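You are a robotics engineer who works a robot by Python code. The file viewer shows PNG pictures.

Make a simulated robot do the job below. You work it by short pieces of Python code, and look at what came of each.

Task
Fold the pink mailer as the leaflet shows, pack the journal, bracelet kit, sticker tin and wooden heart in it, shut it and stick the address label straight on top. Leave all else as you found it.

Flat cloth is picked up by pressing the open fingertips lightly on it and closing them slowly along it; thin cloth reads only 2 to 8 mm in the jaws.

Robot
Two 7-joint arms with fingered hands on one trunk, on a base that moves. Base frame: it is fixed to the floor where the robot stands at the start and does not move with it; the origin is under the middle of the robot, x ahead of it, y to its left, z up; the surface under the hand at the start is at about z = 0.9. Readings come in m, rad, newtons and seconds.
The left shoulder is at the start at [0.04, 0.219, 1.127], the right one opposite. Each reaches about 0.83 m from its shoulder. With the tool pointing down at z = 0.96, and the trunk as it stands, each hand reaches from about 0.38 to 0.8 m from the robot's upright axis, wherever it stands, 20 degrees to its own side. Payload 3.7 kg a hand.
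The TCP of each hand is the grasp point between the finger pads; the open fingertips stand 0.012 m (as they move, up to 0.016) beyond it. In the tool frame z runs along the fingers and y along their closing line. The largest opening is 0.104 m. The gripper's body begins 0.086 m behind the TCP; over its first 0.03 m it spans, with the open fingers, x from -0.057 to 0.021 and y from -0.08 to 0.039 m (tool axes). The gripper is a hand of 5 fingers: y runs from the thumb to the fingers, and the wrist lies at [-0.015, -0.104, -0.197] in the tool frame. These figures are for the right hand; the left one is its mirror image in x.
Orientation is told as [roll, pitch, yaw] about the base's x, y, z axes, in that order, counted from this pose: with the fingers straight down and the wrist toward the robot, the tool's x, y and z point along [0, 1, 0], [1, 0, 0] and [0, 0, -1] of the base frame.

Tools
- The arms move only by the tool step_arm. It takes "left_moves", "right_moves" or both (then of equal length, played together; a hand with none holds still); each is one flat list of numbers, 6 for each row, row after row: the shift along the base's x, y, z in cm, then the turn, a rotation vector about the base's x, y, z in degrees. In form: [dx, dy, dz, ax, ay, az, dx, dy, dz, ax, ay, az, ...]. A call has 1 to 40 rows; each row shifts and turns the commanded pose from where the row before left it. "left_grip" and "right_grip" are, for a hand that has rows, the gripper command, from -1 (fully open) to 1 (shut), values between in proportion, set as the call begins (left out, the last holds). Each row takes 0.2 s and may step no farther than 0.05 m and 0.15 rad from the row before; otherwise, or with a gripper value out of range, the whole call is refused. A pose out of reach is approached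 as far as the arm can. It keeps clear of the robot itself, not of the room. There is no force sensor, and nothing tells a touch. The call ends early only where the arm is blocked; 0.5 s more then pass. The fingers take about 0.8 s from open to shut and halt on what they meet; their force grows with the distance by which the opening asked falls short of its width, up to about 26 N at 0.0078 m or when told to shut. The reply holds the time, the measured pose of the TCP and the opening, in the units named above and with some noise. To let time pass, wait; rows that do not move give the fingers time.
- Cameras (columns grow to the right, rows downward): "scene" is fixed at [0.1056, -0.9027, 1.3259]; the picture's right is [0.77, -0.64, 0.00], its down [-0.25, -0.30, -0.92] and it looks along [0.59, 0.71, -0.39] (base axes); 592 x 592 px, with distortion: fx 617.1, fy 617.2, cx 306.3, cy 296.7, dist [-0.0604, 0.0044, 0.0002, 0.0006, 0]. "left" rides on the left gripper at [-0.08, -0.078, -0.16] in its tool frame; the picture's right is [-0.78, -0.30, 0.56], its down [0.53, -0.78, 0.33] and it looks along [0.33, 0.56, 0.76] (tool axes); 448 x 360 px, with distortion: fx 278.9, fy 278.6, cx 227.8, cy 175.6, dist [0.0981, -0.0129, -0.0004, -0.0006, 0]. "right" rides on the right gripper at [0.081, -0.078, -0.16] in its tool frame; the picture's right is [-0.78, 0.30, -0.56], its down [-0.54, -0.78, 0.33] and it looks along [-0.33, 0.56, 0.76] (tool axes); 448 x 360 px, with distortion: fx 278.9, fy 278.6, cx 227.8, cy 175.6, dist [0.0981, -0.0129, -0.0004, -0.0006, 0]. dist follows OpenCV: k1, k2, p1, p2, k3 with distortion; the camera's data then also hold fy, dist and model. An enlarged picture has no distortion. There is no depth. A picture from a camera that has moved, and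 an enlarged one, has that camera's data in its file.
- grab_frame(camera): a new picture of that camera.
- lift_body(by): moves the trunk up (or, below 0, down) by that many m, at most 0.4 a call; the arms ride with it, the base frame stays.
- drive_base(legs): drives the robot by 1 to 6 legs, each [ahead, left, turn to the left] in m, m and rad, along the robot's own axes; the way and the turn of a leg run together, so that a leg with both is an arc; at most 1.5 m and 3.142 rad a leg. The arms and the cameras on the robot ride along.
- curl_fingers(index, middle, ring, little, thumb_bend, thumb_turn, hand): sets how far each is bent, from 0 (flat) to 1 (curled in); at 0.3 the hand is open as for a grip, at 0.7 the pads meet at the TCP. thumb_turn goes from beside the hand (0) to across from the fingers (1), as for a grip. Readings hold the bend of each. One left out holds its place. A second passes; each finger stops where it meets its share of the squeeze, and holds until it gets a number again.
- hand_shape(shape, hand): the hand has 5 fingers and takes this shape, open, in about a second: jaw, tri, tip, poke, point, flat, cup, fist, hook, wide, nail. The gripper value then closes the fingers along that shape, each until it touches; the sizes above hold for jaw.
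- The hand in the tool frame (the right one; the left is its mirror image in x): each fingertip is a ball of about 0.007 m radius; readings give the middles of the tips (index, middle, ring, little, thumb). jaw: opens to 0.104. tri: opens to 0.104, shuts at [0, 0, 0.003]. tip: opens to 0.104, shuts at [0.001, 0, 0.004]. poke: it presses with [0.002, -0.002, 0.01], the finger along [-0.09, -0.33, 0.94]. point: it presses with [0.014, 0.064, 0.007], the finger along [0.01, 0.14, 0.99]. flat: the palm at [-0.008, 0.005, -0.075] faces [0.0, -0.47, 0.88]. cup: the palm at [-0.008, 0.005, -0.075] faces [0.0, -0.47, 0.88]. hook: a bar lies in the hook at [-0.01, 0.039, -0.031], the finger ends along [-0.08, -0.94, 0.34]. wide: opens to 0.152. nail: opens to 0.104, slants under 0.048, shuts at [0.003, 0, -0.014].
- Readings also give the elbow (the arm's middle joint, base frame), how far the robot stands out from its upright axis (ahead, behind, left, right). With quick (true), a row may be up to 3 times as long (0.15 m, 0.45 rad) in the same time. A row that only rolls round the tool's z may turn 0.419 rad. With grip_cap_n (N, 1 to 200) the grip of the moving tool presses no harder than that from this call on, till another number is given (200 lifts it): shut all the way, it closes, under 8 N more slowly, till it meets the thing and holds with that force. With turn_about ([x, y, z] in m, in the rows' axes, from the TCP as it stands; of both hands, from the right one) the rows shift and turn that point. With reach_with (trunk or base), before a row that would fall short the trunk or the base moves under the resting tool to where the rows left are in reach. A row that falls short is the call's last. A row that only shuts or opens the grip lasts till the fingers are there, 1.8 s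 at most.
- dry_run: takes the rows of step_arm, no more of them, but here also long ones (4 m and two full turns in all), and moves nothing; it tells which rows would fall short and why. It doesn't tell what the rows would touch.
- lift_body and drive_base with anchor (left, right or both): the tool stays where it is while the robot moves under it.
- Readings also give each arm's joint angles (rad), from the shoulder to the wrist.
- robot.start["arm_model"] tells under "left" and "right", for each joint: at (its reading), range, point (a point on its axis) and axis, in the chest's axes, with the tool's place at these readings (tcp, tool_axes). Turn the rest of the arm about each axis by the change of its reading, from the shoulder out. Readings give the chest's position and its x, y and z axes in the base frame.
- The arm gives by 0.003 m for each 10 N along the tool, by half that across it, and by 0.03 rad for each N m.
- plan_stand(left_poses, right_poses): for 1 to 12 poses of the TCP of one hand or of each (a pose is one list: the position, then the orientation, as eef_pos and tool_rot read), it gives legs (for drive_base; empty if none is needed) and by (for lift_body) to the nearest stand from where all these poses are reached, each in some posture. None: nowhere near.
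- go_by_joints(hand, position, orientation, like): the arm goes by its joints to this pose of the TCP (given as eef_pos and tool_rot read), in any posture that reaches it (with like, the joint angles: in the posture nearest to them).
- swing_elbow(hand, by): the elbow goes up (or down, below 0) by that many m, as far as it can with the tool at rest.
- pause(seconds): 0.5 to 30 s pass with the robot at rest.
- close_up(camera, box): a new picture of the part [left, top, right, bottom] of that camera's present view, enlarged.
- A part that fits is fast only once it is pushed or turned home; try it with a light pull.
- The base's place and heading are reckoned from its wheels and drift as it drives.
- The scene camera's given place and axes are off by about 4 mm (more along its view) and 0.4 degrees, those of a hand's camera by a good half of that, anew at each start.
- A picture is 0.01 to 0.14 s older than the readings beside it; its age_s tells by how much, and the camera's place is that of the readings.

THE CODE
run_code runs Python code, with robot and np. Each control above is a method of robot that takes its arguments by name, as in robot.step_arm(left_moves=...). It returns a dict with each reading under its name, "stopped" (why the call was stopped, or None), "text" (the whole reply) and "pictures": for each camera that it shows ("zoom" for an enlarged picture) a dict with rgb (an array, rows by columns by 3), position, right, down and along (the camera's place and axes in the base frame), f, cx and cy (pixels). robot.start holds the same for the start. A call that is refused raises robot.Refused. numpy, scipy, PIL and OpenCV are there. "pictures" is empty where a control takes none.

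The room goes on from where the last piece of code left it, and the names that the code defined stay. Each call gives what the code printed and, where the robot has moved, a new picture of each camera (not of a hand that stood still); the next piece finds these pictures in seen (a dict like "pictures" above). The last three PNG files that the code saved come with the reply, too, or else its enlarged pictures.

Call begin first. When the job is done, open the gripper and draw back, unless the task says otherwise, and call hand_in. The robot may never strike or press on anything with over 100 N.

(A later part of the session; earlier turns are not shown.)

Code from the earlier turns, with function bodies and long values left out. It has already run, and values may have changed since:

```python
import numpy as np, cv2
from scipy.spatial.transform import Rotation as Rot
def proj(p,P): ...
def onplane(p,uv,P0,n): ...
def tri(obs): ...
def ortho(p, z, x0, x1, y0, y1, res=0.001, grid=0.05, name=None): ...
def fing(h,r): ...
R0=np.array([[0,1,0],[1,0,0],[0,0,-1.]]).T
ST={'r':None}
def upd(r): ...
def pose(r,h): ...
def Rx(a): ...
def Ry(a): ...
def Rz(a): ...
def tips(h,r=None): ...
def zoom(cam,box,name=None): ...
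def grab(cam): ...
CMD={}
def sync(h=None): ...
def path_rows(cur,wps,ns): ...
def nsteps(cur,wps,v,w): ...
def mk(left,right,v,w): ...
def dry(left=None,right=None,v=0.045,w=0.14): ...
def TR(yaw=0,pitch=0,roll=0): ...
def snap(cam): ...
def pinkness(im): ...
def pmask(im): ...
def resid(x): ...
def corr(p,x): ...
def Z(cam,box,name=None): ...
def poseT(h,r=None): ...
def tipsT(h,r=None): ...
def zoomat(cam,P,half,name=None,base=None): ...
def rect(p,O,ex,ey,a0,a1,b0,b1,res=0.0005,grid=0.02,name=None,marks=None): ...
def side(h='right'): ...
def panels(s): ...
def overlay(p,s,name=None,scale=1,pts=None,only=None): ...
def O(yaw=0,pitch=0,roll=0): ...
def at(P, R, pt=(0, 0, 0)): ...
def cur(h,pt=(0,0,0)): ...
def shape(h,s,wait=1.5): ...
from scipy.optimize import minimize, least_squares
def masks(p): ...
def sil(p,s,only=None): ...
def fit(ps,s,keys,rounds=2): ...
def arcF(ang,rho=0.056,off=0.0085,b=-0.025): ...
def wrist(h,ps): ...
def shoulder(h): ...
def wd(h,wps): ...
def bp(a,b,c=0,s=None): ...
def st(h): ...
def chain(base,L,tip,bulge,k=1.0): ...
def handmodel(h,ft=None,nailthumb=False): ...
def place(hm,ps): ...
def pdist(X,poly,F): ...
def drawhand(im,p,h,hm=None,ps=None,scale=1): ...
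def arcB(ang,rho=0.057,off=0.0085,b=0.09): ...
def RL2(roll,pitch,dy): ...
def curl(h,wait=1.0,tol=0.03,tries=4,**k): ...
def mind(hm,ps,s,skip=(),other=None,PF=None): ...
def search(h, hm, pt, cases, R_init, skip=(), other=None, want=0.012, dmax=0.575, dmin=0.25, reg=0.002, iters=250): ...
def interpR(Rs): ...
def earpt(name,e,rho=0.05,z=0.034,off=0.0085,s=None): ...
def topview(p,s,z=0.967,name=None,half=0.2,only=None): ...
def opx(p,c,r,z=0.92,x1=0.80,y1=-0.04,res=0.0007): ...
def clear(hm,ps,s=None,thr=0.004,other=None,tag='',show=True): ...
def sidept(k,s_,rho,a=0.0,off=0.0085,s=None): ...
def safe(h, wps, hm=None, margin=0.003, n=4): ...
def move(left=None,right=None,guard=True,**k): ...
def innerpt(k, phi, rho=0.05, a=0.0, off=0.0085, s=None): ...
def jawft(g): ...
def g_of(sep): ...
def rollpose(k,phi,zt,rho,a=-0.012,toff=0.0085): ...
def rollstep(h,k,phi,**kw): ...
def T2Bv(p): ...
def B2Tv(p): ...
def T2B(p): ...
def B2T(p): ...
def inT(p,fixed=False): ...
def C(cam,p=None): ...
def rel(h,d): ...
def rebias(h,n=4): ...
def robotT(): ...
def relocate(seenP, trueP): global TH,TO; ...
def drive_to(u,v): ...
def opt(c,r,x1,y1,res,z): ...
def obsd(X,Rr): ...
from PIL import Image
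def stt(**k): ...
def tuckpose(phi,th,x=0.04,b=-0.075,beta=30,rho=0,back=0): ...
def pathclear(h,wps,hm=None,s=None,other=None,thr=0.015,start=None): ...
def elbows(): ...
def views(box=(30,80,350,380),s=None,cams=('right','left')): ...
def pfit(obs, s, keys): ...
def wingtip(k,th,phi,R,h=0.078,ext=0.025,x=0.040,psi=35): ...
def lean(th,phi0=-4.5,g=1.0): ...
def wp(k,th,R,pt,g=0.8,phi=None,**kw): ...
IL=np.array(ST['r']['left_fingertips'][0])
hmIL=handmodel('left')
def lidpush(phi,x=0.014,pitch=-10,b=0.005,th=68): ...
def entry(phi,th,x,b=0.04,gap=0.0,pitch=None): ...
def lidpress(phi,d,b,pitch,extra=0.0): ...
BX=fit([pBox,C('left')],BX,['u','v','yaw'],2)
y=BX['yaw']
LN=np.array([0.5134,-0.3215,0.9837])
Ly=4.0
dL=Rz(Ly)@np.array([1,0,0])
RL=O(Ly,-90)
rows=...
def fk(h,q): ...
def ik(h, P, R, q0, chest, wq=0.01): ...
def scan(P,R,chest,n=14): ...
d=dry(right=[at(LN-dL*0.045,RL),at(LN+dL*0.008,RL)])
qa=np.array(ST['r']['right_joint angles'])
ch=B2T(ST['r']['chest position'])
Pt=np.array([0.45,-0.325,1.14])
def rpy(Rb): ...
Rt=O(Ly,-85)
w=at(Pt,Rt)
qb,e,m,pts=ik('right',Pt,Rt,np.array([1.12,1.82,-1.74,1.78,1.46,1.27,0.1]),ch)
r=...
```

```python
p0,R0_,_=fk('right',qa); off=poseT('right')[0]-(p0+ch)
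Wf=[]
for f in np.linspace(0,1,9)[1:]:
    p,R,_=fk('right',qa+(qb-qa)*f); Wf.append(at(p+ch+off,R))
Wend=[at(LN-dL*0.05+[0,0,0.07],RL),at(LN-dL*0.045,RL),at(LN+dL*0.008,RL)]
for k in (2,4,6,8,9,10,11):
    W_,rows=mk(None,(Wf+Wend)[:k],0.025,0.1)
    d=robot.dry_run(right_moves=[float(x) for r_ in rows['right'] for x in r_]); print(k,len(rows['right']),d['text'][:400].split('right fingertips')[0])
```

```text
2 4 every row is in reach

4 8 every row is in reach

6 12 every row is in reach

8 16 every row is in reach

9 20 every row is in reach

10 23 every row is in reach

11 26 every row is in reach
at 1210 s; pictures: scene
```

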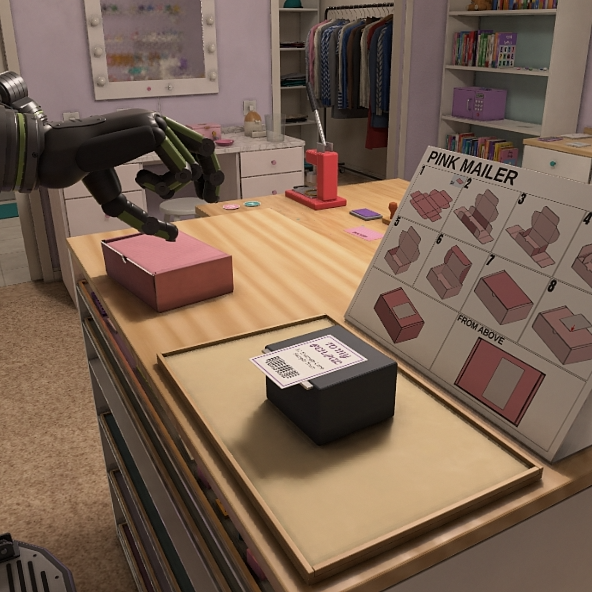

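```python
move(right=Wf,v=0.025,w=0.1); print(elbows())
move(right=Wend[0],v=0.02,w=0.08); print(elbows())
print(dry(right=Wend[1:])['text'][:100])
```

```text
right err mm [-0.7 -0.6  1.3] deg [-0.3  0.2 -0.2] q [1.812, 1.969, -2.14, 1.824, 1.22, 0.876, 0.182]
{'left': [0.149, 0.739, 1.202], 'right': [-0.021, -0.31, 1.148]}
right err mm [0.7 0.1 1.7] deg [ 0.1 -0.  -0.2] q [1.649, 1.649, -2.457, 1.6, 1.461, 1.456, 0.061]
{'left': [0.148, 0.735, 1.201], 'right': [0.067, -0.328, 1.164]}
every row is in reach
right fingertips at the last pose, as now bent (base frame): [[0.458, -0.399, 1.007], [0.456, -0.416, 1.008], [0.396, -0.426, 0.977], [0.387, -0.437, 0.977], [0.456, -0.408, 0.959]]
every row is in reach
right fingertips at the last pose, as now bent (base frame): [[0.458, -0.399,
at 1216 s; pictures: scene, right
```

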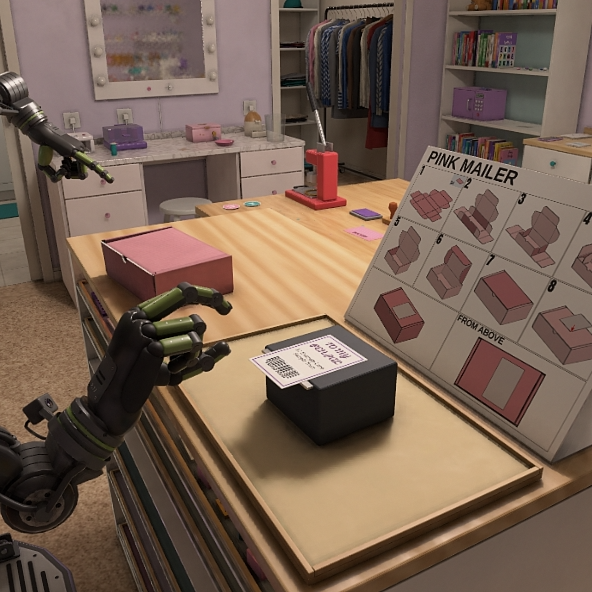

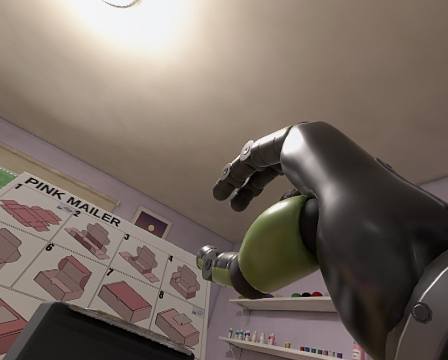

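```python
rebias('right',2)
move(right=at(LN-dL*0.04,RL),v=0.012,w=0.08,hold=2); print(elbows(),ST['r']['right_grip_width'])
print(np.round(tipsT('right'),4),poseT('right')[0])
pS=Z('scene',[170,300,340,470],'o0.png')
p=C('right'); 
LABn=np.array([[0.6247,-0.2756,0.9837],[0.6301,-0.3515,0.9837],[0.5161,-0.3593,0.9837],[0.5107,-0.2837,0.9837]])
overlay(p,BX,'o1.png',2,pts=np.vstack([LABn,tipsT('right')]))
overlay(pS,BX,'o0.png',1.5,pts=np.vstack([LABn,tipsT('right')]))
```

```text
right err mm [ 1.9 -0.3  1.4] deg [-0.   0.1 -0.3] q [1.306, 1.388, -2.419, 1.403, 1.669, 1.745, 0.072]
{'left': [0.148, 0.737, 1.197], 'right': [0.142, -0.319, 1.14]} 0.0351
[[ 0.4781 -0.3157  1.0078]
 [ 0.4801 -0.3329  1.0081]
 [ 0.4216 -0.3527  0.9771]
 [ 0.4165 -0.3647  0.9775]
 [ 0.4787 -0.3247  0.9601]] [ 0.47538586 -0.3246389   0.9851    ]
at 1219 s; pictures: scene, right, o1.png, o0.png
```

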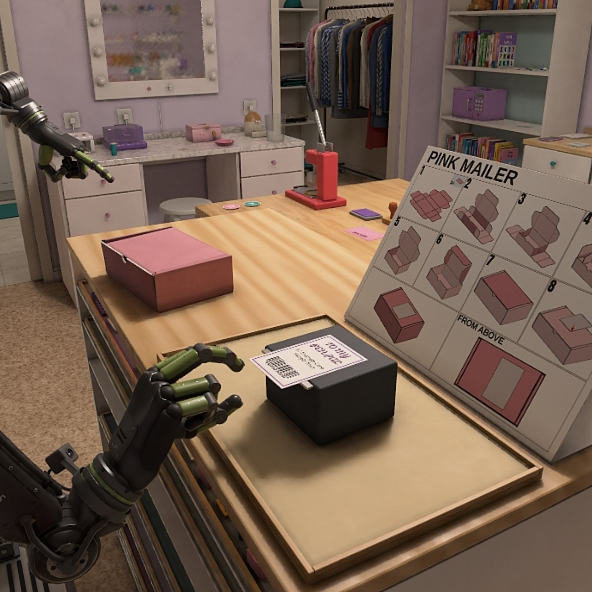

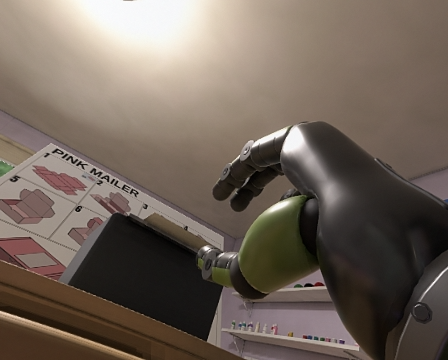

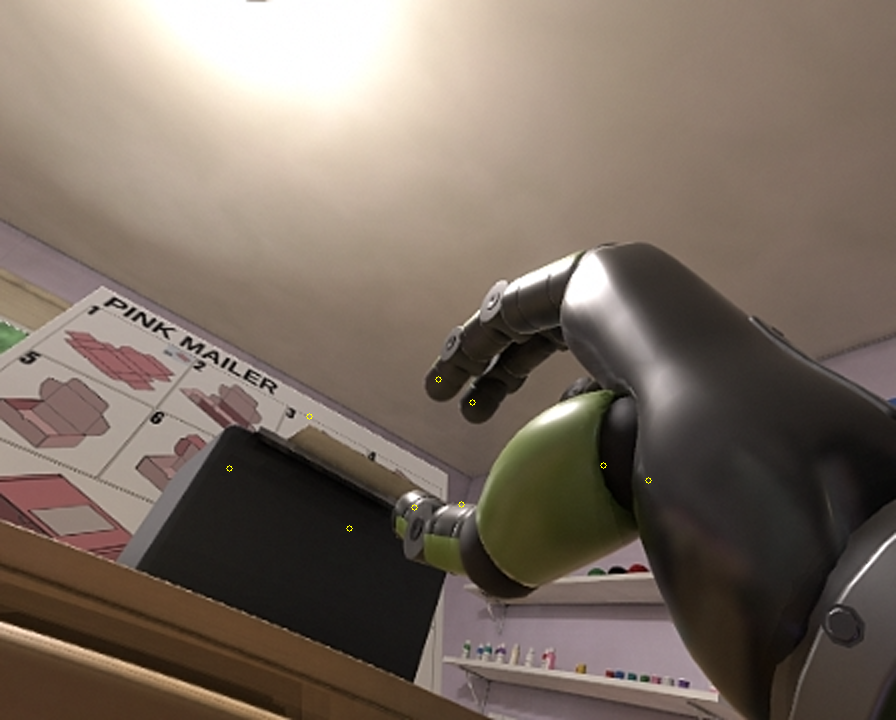

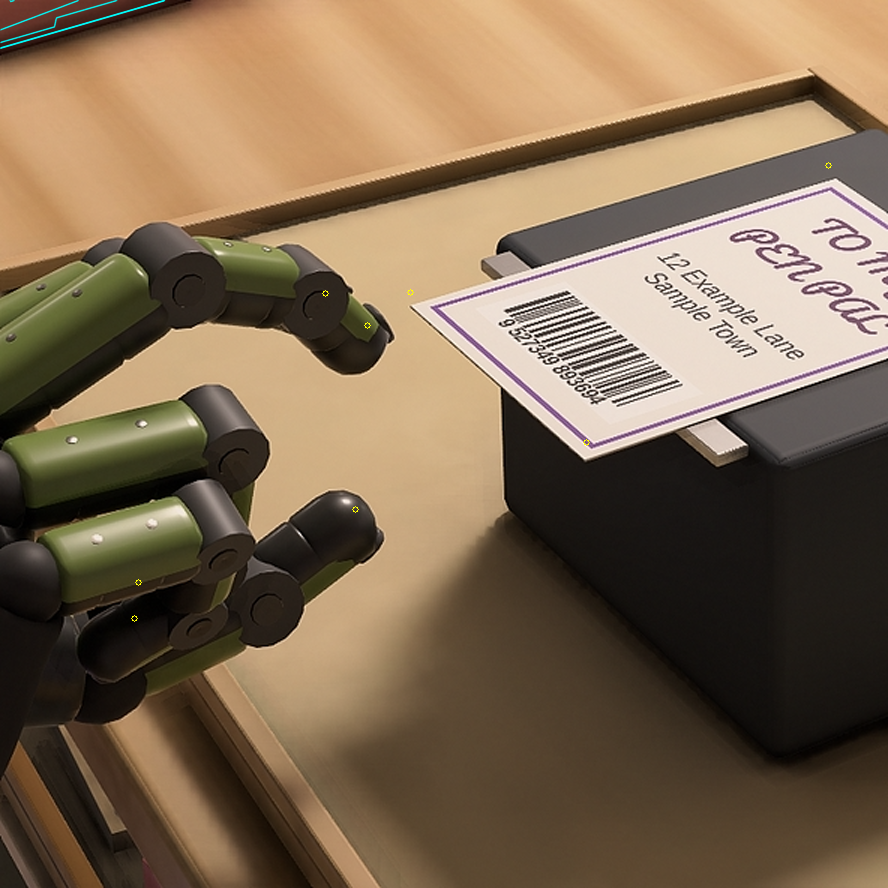

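```python
LN2=LN+np.array([0.003,0,-0.002])
rebias('right',2)
move(right=at(LN2+dL*0.006,RL),v=0.006,guard=False,hold=2,rg=0.6); print(elbows(),ST['r']['right_grip_width'])
print(np.round(tipsT('right'),4),poseT('right')[0])
pS=Z('scene',[215,325,315,425]); pR=Z('right',[130,160,290,289])
pts=np.vstack([LABn+np.array([0.003,0,-0.002]),tipsT('right')])
overlay(pR,BX,'o1.png',2,pts=pts); overlay(pS,BX,'o0.png',1.5,pts=pts)
```

```text
right err mm [-0.7 -0.7 -1.5] deg [-0.   0.2  0.2] q [1.087, 1.309, -2.094, 1.274, 1.651, 1.632, 0.105]
{'left': [0.146, 0.735, 1.195], 'right': [0.162, -0.313, 1.116]} 0.0194
[[ 0.5253 -0.3128  0.9961]
 [ 0.5262 -0.3305  0.9976]
 [ 0.4674 -0.3498  0.9737]
 [ 0.4631 -0.3622  0.9727]
 [ 0.524  -0.3214  0.9623]] [ 0.52173443 -0.32174407  0.9802    ]
at 1223 s; pictures: scene, right, o1.png, o0.png
```

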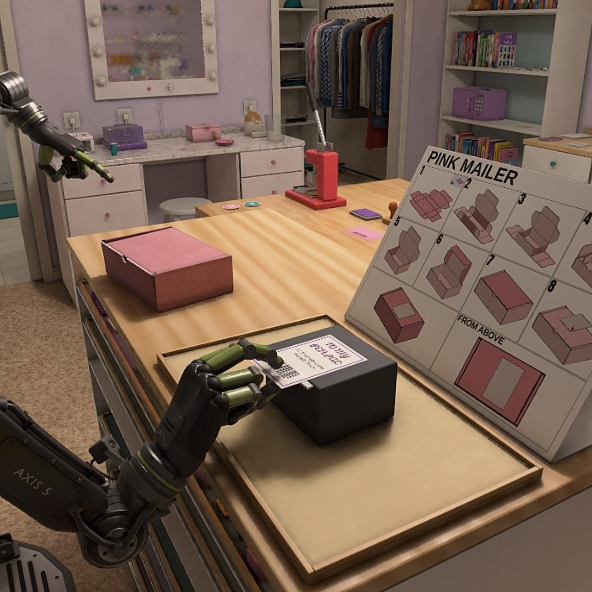

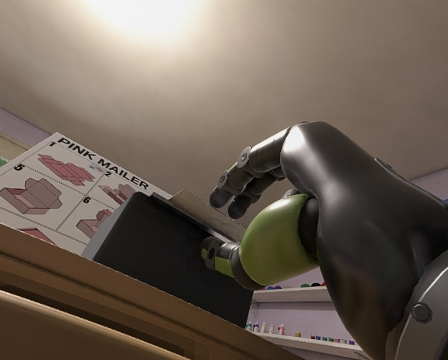

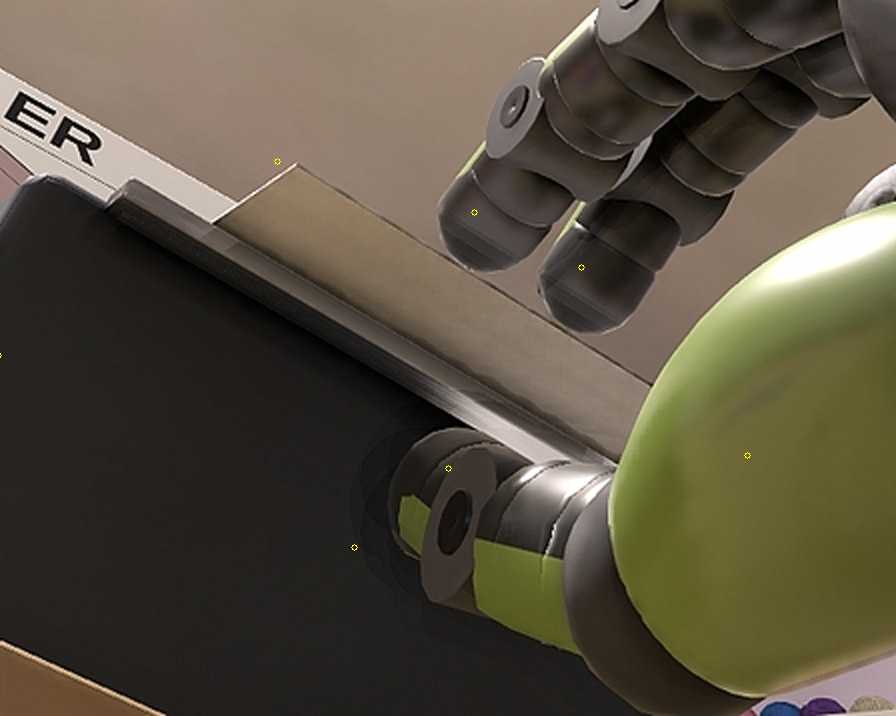

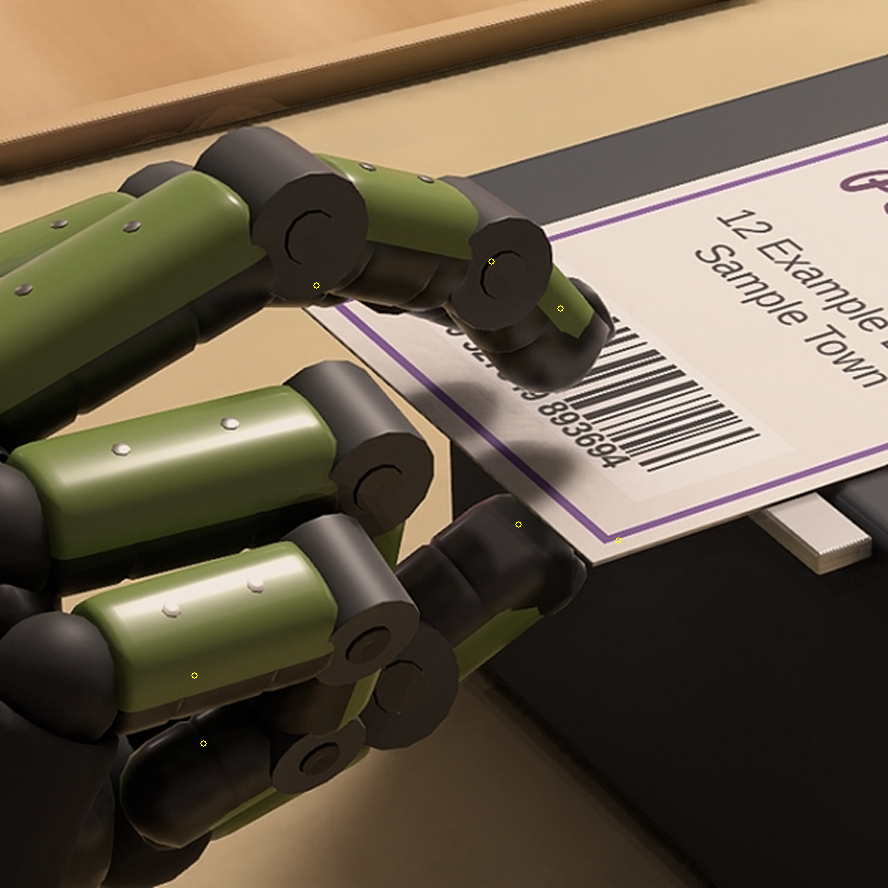

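```python
move(right=rel('right',(0.0005,0,0.003)),v=0.002,guard=False,hold=2)
print(np.round(tipsT('right'),4),poseT('right')[0])
move(right=rel('right',(0,0,0)),rg=1,grip_cap_n=7.5,guard=False,hold=8)
print(np.round(tipsT('right'),4),poseT('right')[0],ST['r']['right_grip_width'],ST['r']['right_fingertips'])
pS=Z('scene',[215,305,385,475],'o0.png'); pR=Z('right',[130,160,290,289],'o1.png')
```

```text
right err mm [-0.8 -0.2 -0.4] deg [-0.   0.   0.4] q [1.096, 1.316, -2.089, 1.285, 1.646, 1.621, 0.099]
[[ 0.5256 -0.3123  1.0002]
 [ 0.5265 -0.3301  1.0017]
 [ 0.4678 -0.3495  0.9776]
 [ 0.4636 -0.362   0.9767]
 [ 0.5244 -0.3209  0.9664]] [ 0.52205484 -0.32127787  0.9843    ]
right err mm [-0.5 -0.3  0. ] deg [0.  0.2 0.3] q [1.096, 1.316, -2.089, 1.283, 1.646, 1.621, 0.101]
[[ 0.5253 -0.3116  0.9886]
 [ 0.5263 -0.331   0.9893]
 [ 0.4598 -0.3512  0.9788]
 [ 0.4549 -0.3631  0.9786]
 [ 0.5256 -0.3211  0.9782]] [ 0.52238626 -0.32141985  0.9847    ] 0.0 [[0.0096, 0.0039, 0.0036], [-0.0098, 0.0046, 0.0032], [-0.025, -0.006, -0.0646], [-0.0365, -0.0063, -0.0704], [0.0001, -0.0065, 0.0032]]
at 1226 s; pictures: scene, right, o0.png, o1.png
```

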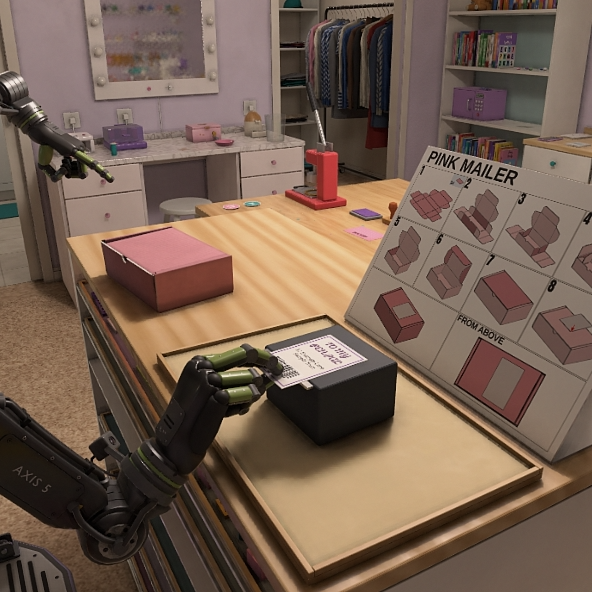

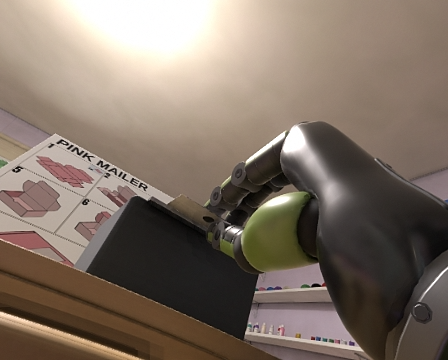

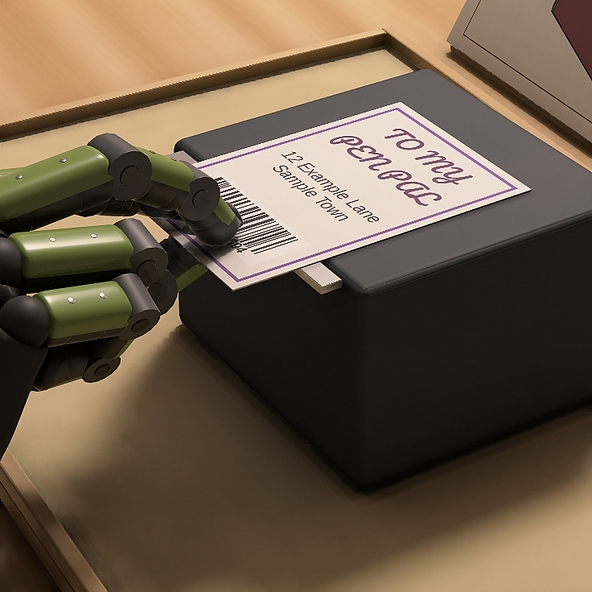

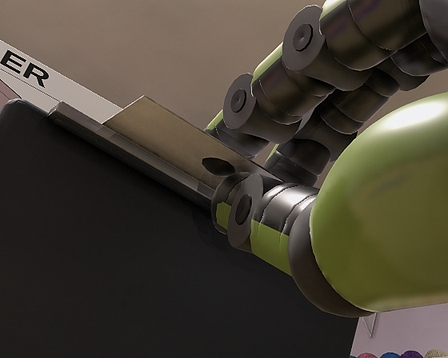

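```python
move(right=rel('right',(-0.002,0,0.011)),v=0.0015,guard=False,hold=3)
print(np.round(tipsT('right'),4),poseT('right')[0],ST['r']['right_grip_width'],ST['r']['right_fingertips'])
pS=Z('scene',[215,305,385,475],'o0.png'); pR=Z('right',[100,150,290,303],'o1.png')
```

```text
right err mm [-0.6  0.1 -0.5] deg [-0.   0.1  0.4] q [1.119, 1.353, -2.077, 1.325, 1.625, 1.592, 0.091]
[[ 0.5234 -0.3109  0.9986]
 [ 0.5242 -0.3305  0.9998]
 [ 0.458  -0.3514  0.9907]
 [ 0.4523 -0.3635  0.9892]
 [ 0.5234 -0.3207  0.9887]] [ 0.52027396 -0.32099772  0.9952    ] 0.0 [[0.0098, 0.0034, 0.0039], [-0.0098, 0.0046, 0.0032], [-0.0255, -0.0046, -0.0644], [-0.0371, -0.0061, -0.071], [0.0001, -0.0065, 0.0032]]
at 1229 s; pictures: scene, right, o0.png, o1.png
```

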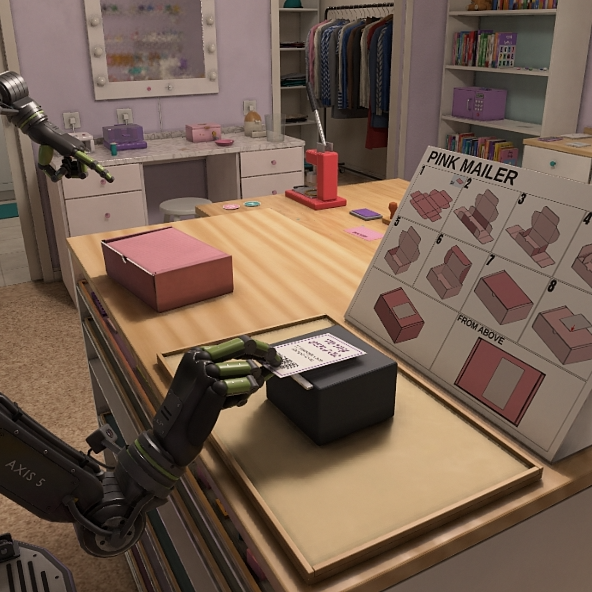

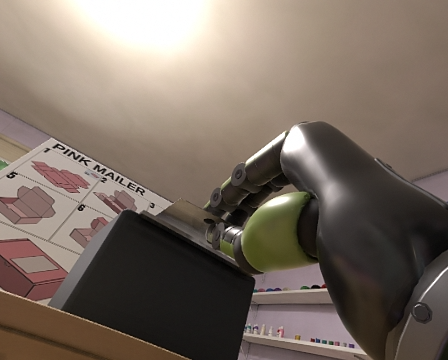

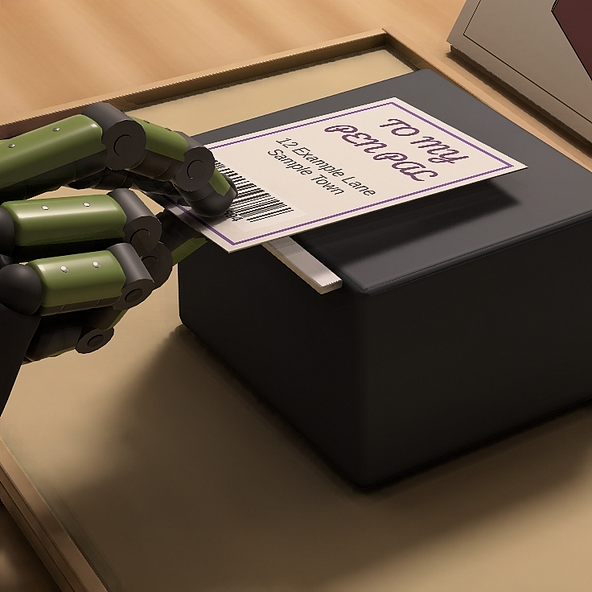

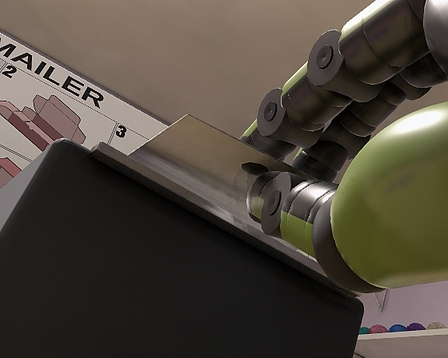

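```python
move(right=rel('right',(-0.005,0,0.05)),v=0.005,guard=False,hold=5)
print(poseT('right')[0],ST['r']['right_grip_width'],ST['r']['right_fingertips'])
pS=Z('scene',[235,270,375,410]); pR=Z('right',[100,150,290,303])
Image.fromarray(pS['rgb']).resize((888,888),Image.BICUBIC).save('o0.png'); Image.fromarray(pR['rgb']).resize((896,720),Image.BICUBIC).save('o1.png')
```

```text
right err mm [ 0.2  0.9 -1. ] deg [-0.   0.1  0.3] q [1.208, 1.492, -2.007, 1.484, 1.548, 1.445, 0.063]
[ 0.51604937 -0.32015346  1.0447    ] 0.0 [[0.0091, 0.0026, 0.0037], [-0.008, 0.0051, 0.0028], [-0.0254, -0.0039, -0.0664], [-0.0371, -0.0061, -0.071], [0.0001, -0.0065, 0.0032]]
at 1232 s; pictures: scene, right, o0.png, o1.png
```

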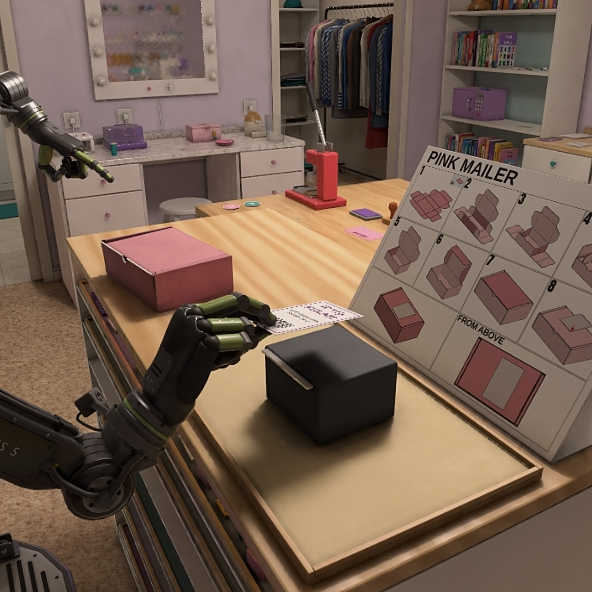

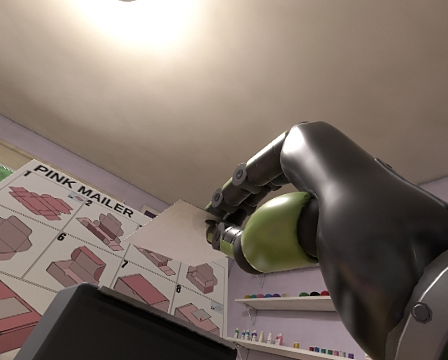

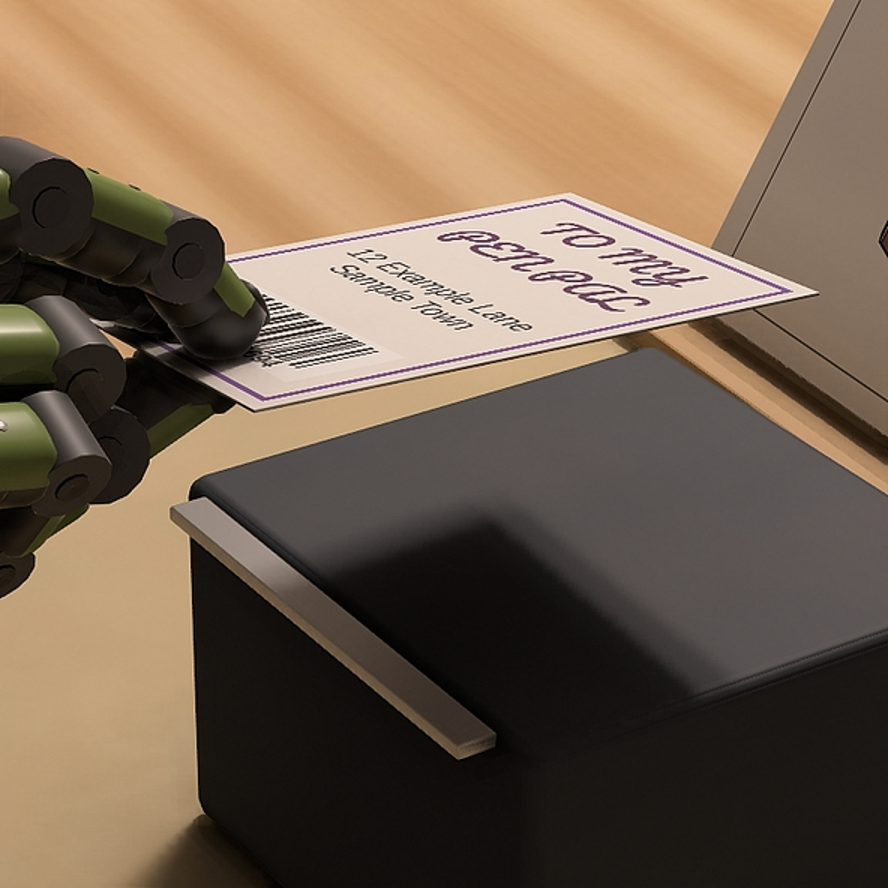

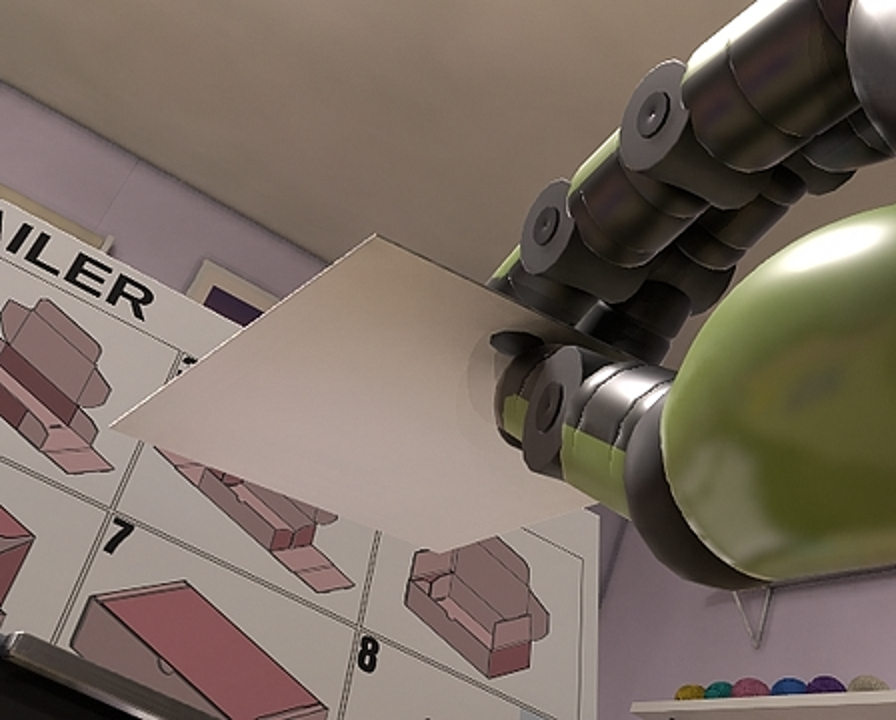

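```python
H25='''
LW,LLn=0.076,0.114
LC={'NL':(0,LW/2),'FL':(LLn,LW/2),'FR':(LLn,-LW/2),'NR':(0,-LW/2)}
def labpts(P,R): return np.array([P+R@np.array([x,y_,0]) for x,y_ in LC.values()])
def labfit(obs,P0,R0_,pinch=None):
    # obs: (picture, corner, pixel, scale, weight); P: middle of the near edge; R: x along the label, y left, z up
    def res(x):
        P=P0+x[:3]*0.001; R=Rot.from_rotvec(x[3:6]*0.01).as_matrix()@R0_; r=[]
        for p,c,px,k,wt in obs:
            X=P+R@np.array([*LC[c],0]); d=np.linalg.norm(X-p['position'])
            r+=list(((proj(p,X)[0]+0.5)*k-0.5-np.array(px))/k/p['f']*d*1000*wt)
        if pinch is not None: r.append((pinch-P)@R[:,2]*1000*1.0)
        return np.array(r)
    o=least_squares(res,np.zeros(6)); P=P0+o.x[:3]*0.001; R=Rot.from_rotvec(o.x[3:6]*0.01).as_matrix()@R0_
    print('P',np.round(P,4),'ypr',np.round(Rot.from_matrix(R).as_euler('ZYX',degrees=True),1),'res mm',np.round(o.fun,1)); return P,R
def pinchpt():
    t=tipsT('right'); return (t[0]+t[1])/4+t[4]/2
def shifted(p,d):
    q=dict(p); q['position']=np.array(p['position'])+np.array(d); return q
'''
open('helpers25.py','w').write(H25); exec(H25)
Ph,Rh=poseT('right')
P1,R1=labfit([(pR,'NL',(376,234),2,1),(pR,'FL',(110,428),2,1),(pR,'FR',(440,553),2,1)],Ph-dL*0.008,Rz(4),pinchpt())
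P2,R2=labfit([(pS,'NR',(252,410),1.5,1),(pS,'FL',(571,193),1.5,1),(pS,'FR',(819,293),1.5,1)],Ph-dL*0.008,Rz(4),pinchpt()+np.array([0,0,-0.004]))
Rp=O(y,-78); Pp=bp(-0.045,-0.02,0.07+0.028)
Wq=[at((0.50,-0.1,1.06),O(6,-85)),at(Pp+[0,0,0.04],Rp),at(Pp,Rp),at(Pp-Rz(y)@np.array([0.06,0,0]),Rp)]
for k in range(1,5):
    W_,rows=mk(None,Wq[:k],0.02,0.08)
    d=robot.dry_run(right_moves=[float(x) for r_ in rows['right'] for x in r_]); print(k,len(rows['right']),d['text'][:400].split('right fingertips')[0])
ch=B2T(ST['r']['chest position'])
for dv in (0,0.1,0.2):
  for dz in (0,):
    q,e,m,pts=ik('right',Pp,Rp,np.array([1.24,1.19,-2.11,2.12,1.85,1.38,-0.78]),ch+[0,dv,dz]); print(dv,np.round(q,2),round(e,3),round(m,2),np.round(pts[3],2))
```

```text
P [ 0.5133 -0.3241  1.044 ] ypr [ 3.8  5.5 -6.5] res mm [-0.  -0.5  0.8  0.5 -0.7 -0.4  0.5]
P [ 0.5073 -0.3207  1.0404] ypr [ 3.2  3.9 -6.6] res mm [ 0.3  0.2  0.3  0.1 -0.6 -0.1 -0.2]
1 12 every row is in reach

2 26 every row is in reach

3 28 every row is in reach

4 31 every row is in reach

0 [ 1.09  0.56 -1.94  2.05  2.03  1.65 -1.26] 0.0 0.35 [ 0.32 -0.16  1.04]
0.1 [ 1.15  0.88 -2.03  2.14  1.94  1.56 -1.06] 0.0 0.38 [ 0.27 -0.14  1.08]
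0.2 [ 1.22  1.17 -2.11  2.11  1.81  1.43 -0.78] 0.0 0.41 [ 0.2  -0.1   1.12]
at 1232 s; pictures: scene
```

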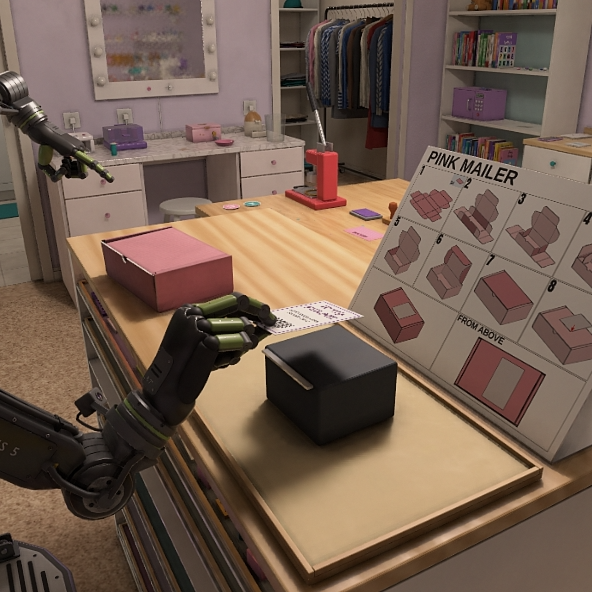

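```python
Rm=Rot.from_matrix(np.array([R1,R1,R2])).mean().as_matrix()
LPt=Rh.T@(P1-Ph); LRt=Rh.T@Rm; print(LPt)
ZL=0.0712
def labpose(tilt,dz=0.0,da=0.0,db=0.0,dyaw=0.0,roll=0.0):
    R=Rz(y+dyaw)@Ry(tilt)@Rx(roll); far=bp(0.057+da,-0.02+db,ZL+dz); P=far-R@np.array([LLn,0,0])
    Rhand=R@LRt.T; return at(P,Rhand,LPt),P,R
hmP=handmodel('right')
for tilt in (12,15,18,21):
    w,P,R=labpose(tilt); clear(hmP,w,BX,0.012,tag='tilt %d'%tilt)
w,P,R=labpose(17)
for yy,pp in ((-60,20),(-75,20),(-75,30),(-90,25)):
    Rf=Rz(y+yy)@O(0,pp); wl=at(bp(0.052,-0.02,ZL+0.009),Rf,IL)
    clear(hmIL,wl,BX,0.03,other=(hmP,w),tag='%d %d d=%.3f'%(yy,pp,np.linalg.norm(wrist('left',wl)-shoulder('left'))))
    X=place(hmIL,wl); Q=(X-P)@R; ins=(Q[:,0]>-0.01)&(Q[:,0]<0.124)&(np.abs(Q[:,1])<0.048)
    print('    over label',{n_:round(float(np.min((Q[:,2]-hmIL[2])[ins&(np.array(hmIL[0])==n_)]))*1000) for n_ in set(np.array(hmIL[0])[ins])})
```

```text
[-0.00375026 -0.00072729 -0.00300787]
tilt 12 thumb2/F:6 thumb2/tuck:7 thumb2/lid:7 thumbT/tuck:8 thumbT/lid:8 thumbT/F:8
tilt 15 
tilt 18 
tilt 21 
-60 20 d=0.493 indexT/lid:2 indexT/B:15 index2/lid:16 index2/B:26
    over label {np.str_('middle1'): 70, np.str_('indexT'): 0, np.str_('index2'): 13, np.str_('index1'): 32, np.str_('palm'): 69}
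-75 20 d=0.521 indexT/lid:2 indexT/B:15 index2/lid:16 index2/B:25
    over label {np.str_('middle1'): 74, np.str_('index1'): 34, np.str_('indexT'): 0, np.str_('index2'): 13}
-75 30 d=0.549 indexT/lid:2 indexT/B:15 index2/lid:17 index2/B:25
    over label {np.str_('middle1'): 60, np.str_('indexT'): 0, np.str_('index2'): 14, np.str_('ring1'): 85, np.str_('index1'): 37, np.str_('palm'): 81}
-90 25 d=0.562 indexT/lid:2 indexT/B:15 index2/lid:17 index2/B:24
    over label {np.str_('middle1'): 60, np.str_('indexT'): 0, np.str_('index2'): 14, np.str_('ring1'): 79, np.str_('index1'): 37, np.str_('palm'): 81}
at 1232 s; pictures: none, as the robot has not moved
```

```python
w,P,R=labpose(12,dz=0.03)
Wq=[at((0.50,-0.1,1.06),O(6,-86)),(w[0]+np.array([0,0,0.015]),w[1]),w]
move(right=Wq,v=0.015,w=0.05,guard=False,hold=2); print(elbows(),ST['r']['right_fingertips'])
Rf=Rz(y-70)@O(0,20)
WL=[at(bp(0.07,0.06,0.17),Rz(y-60)@O(0,12),IL),at(bp(0.075,-0.01,0.135),Rf,IL)]
pathclear('left',WL,hm=hmIL,other=(hmP,CMD['right']),thr=0.03)
move(left=WL,v=0.02,w=0.08,hold=2)
rebias('right',2); rebias('left',2)
pS=Z('scene',[95,190,245,340]); pL=C('left'); pR=Z('right',[100,150,290,303])
Image.fromarray(pS['rgb']).resize((888,888),Image.BICUBIC).save('o0.png'); Image.fromarray(pR['rgb']).resize((896,720),Image.BICUBIC).save('o1.png'); Image.fromarray(pL['rgb']).resize((896,720),Image.BICUBIC).save('o2.png')
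```

```text
right err mm [-1.8 -2.1  1.8] deg [0.2 0.  0.4] q [1.011, 0.555, -1.838, 2.077, 1.929, 1.682, -1.253]
{'left': [0.143, 0.737, 1.194], 'right': [0.313, -0.158, 1.02]} [[0.0085, 0.0035, 0.0039], [-0.0081, 0.0054, 0.0043], [-0.0254, -0.0039, -0.0664], [-0.0371, -0.0061, -0.071], [0.0012, -0.0067, 0.0031]]
left 0 
left 1 
left err mm [-3.8  1.7 -1.9] deg [-0.2  0.4 -0.3] q [1.792, 0.356, -1.648, 1.185, 1.838, -1.358, -0.241]
at 1246 s; pictures: scene, right, left, o0.png, o1.png, o2.png
```

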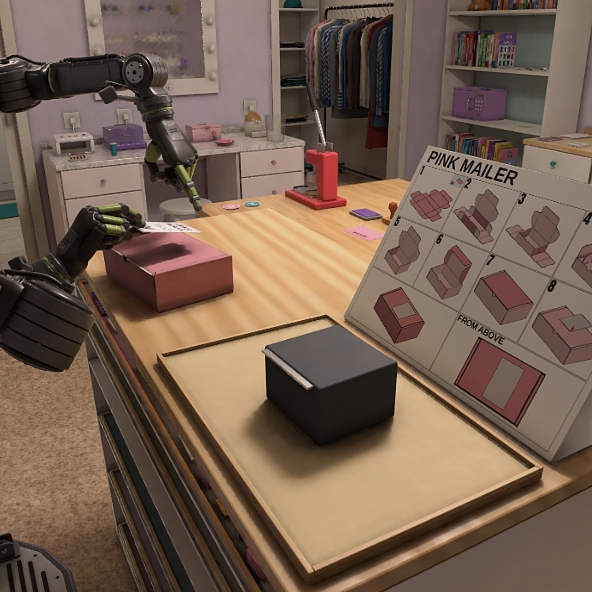

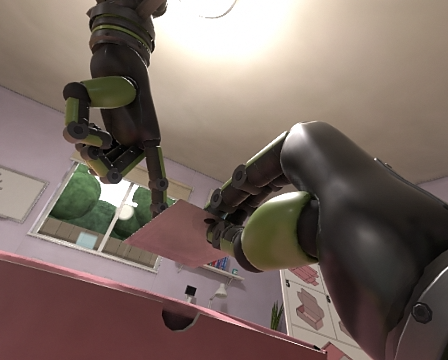

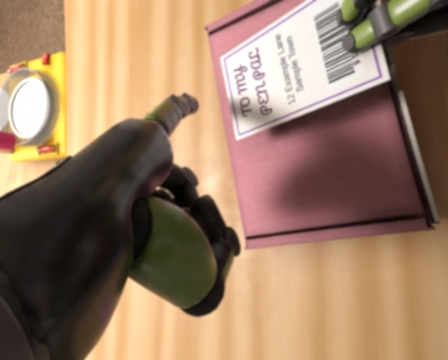

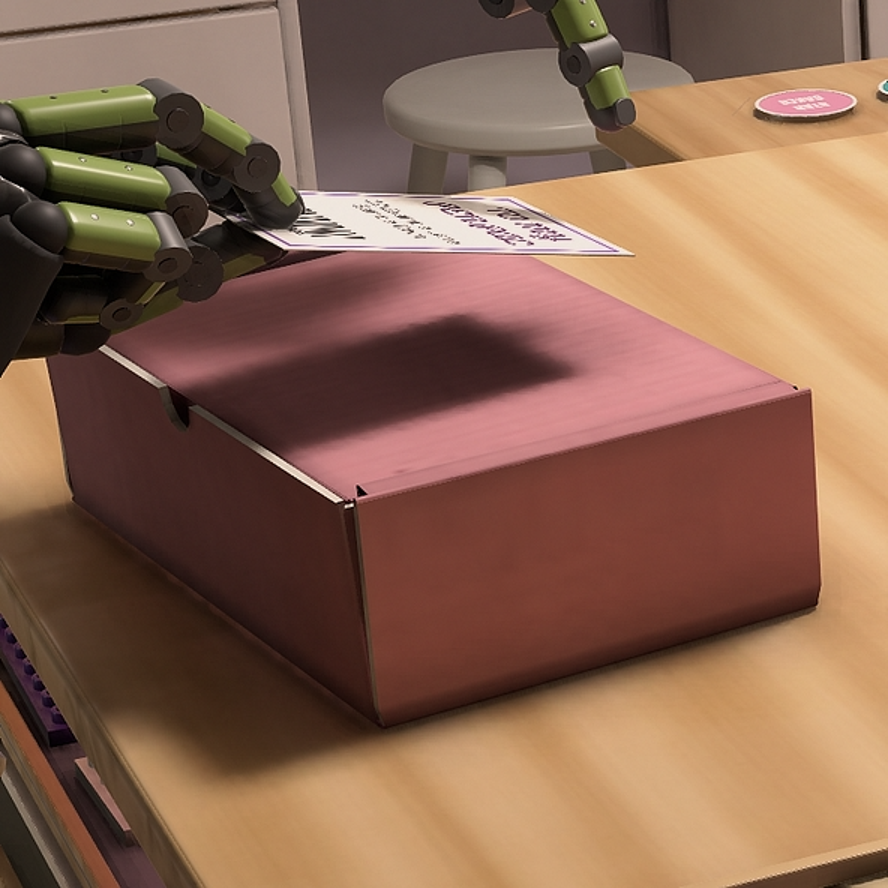

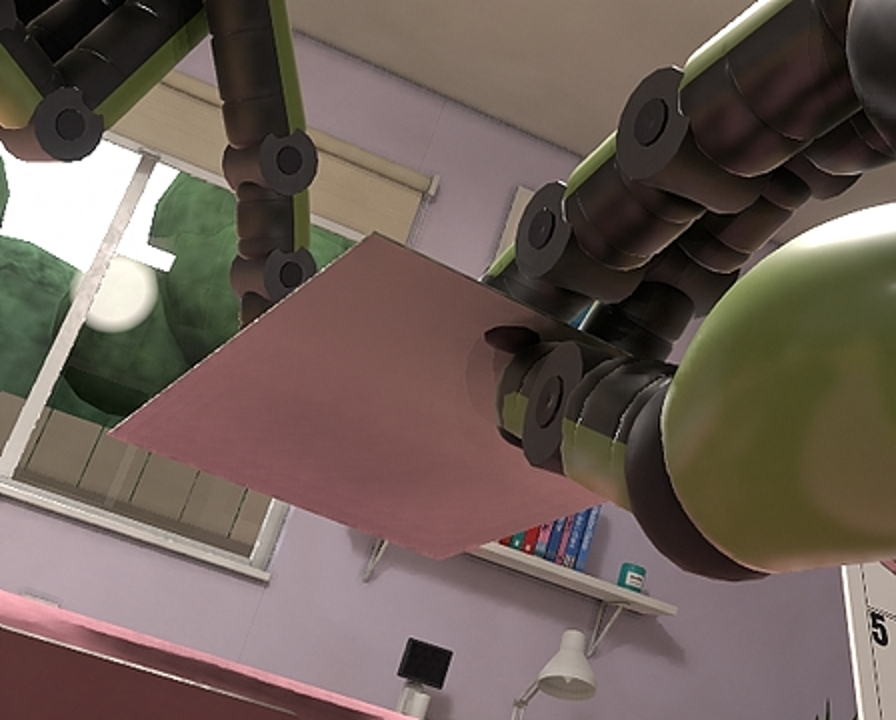

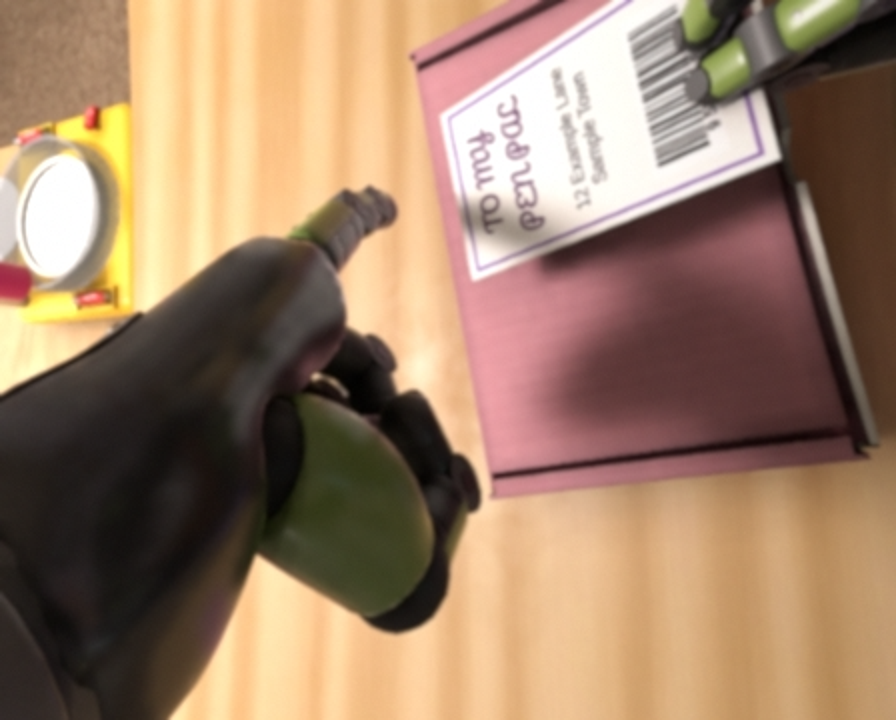

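```python
Ph,Rh=poseT('right')
P1,R1=labfit([(pR,'NL',(374,232),2,1),(pR,'FL',(108,434),2,1),(pR,'FR',(443,559),2,1)],Ph+Rh@LPt,Rh@LRt,pinchpt())
print(np.round((labpts(P1,R1)-bp(0,0,0))@Rz(y),4))
w,P,R=labpose(12,dz=0.009)
move(right=w,v=0.004,w=0.03,guard=False,hold=2); print(elbows())
move(left=at(bp(0.065,-0.045,0.125),Rf,IL),v=0.01,hold=2)
pS=Z('scene',[95,190,245,340]); pL=C('left'); pR=Z('right',[100,150,290,303]); Ph,Rh=poseT('right'); PIN=pinchpt()
Image.fromarray(pS['rgb']).resize((888,888),Image.BICUBIC).save('o0.png'); Image.fromarray(pR['rgb']).resize((896,720),Image.BICUBIC).save('o1.png'); Image.fromarray(pL['rgb']).resize((896,720),Image.BICUBIC).save('o2.png')
```

```text
P [0.4972 0.1583 1.026 ] ypr [ 9.9 12.8  0.2] res mm [-0.  -0.5  0.7  0.4 -0.7 -0.3  0.4]
[[-0.0585  0.016   0.1262]
 [ 0.0527  0.0163  0.101 ]
 [ 0.0528 -0.0597  0.1006]
 [-0.0583 -0.06    0.1259]]
right err mm [-0.2  1.6 -1.4] deg [ 0.  -0.3 -0. ] q [0.969, 0.525, -1.848, 2.007, 1.887, 1.695, -1.227]
{'left': [0.369, 0.521, 1.239], 'right': [0.308, -0.154, 1.007]}
left err mm [ 1.1 -0.1  1.4] deg [ 0.3  0.2 -0.2] q [1.775, 0.255, -1.644, 1.131, 1.812, -1.347, -0.195]
at 1249 s; pictures: scene, right, left, o0.png, o1.png, o2.png
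```

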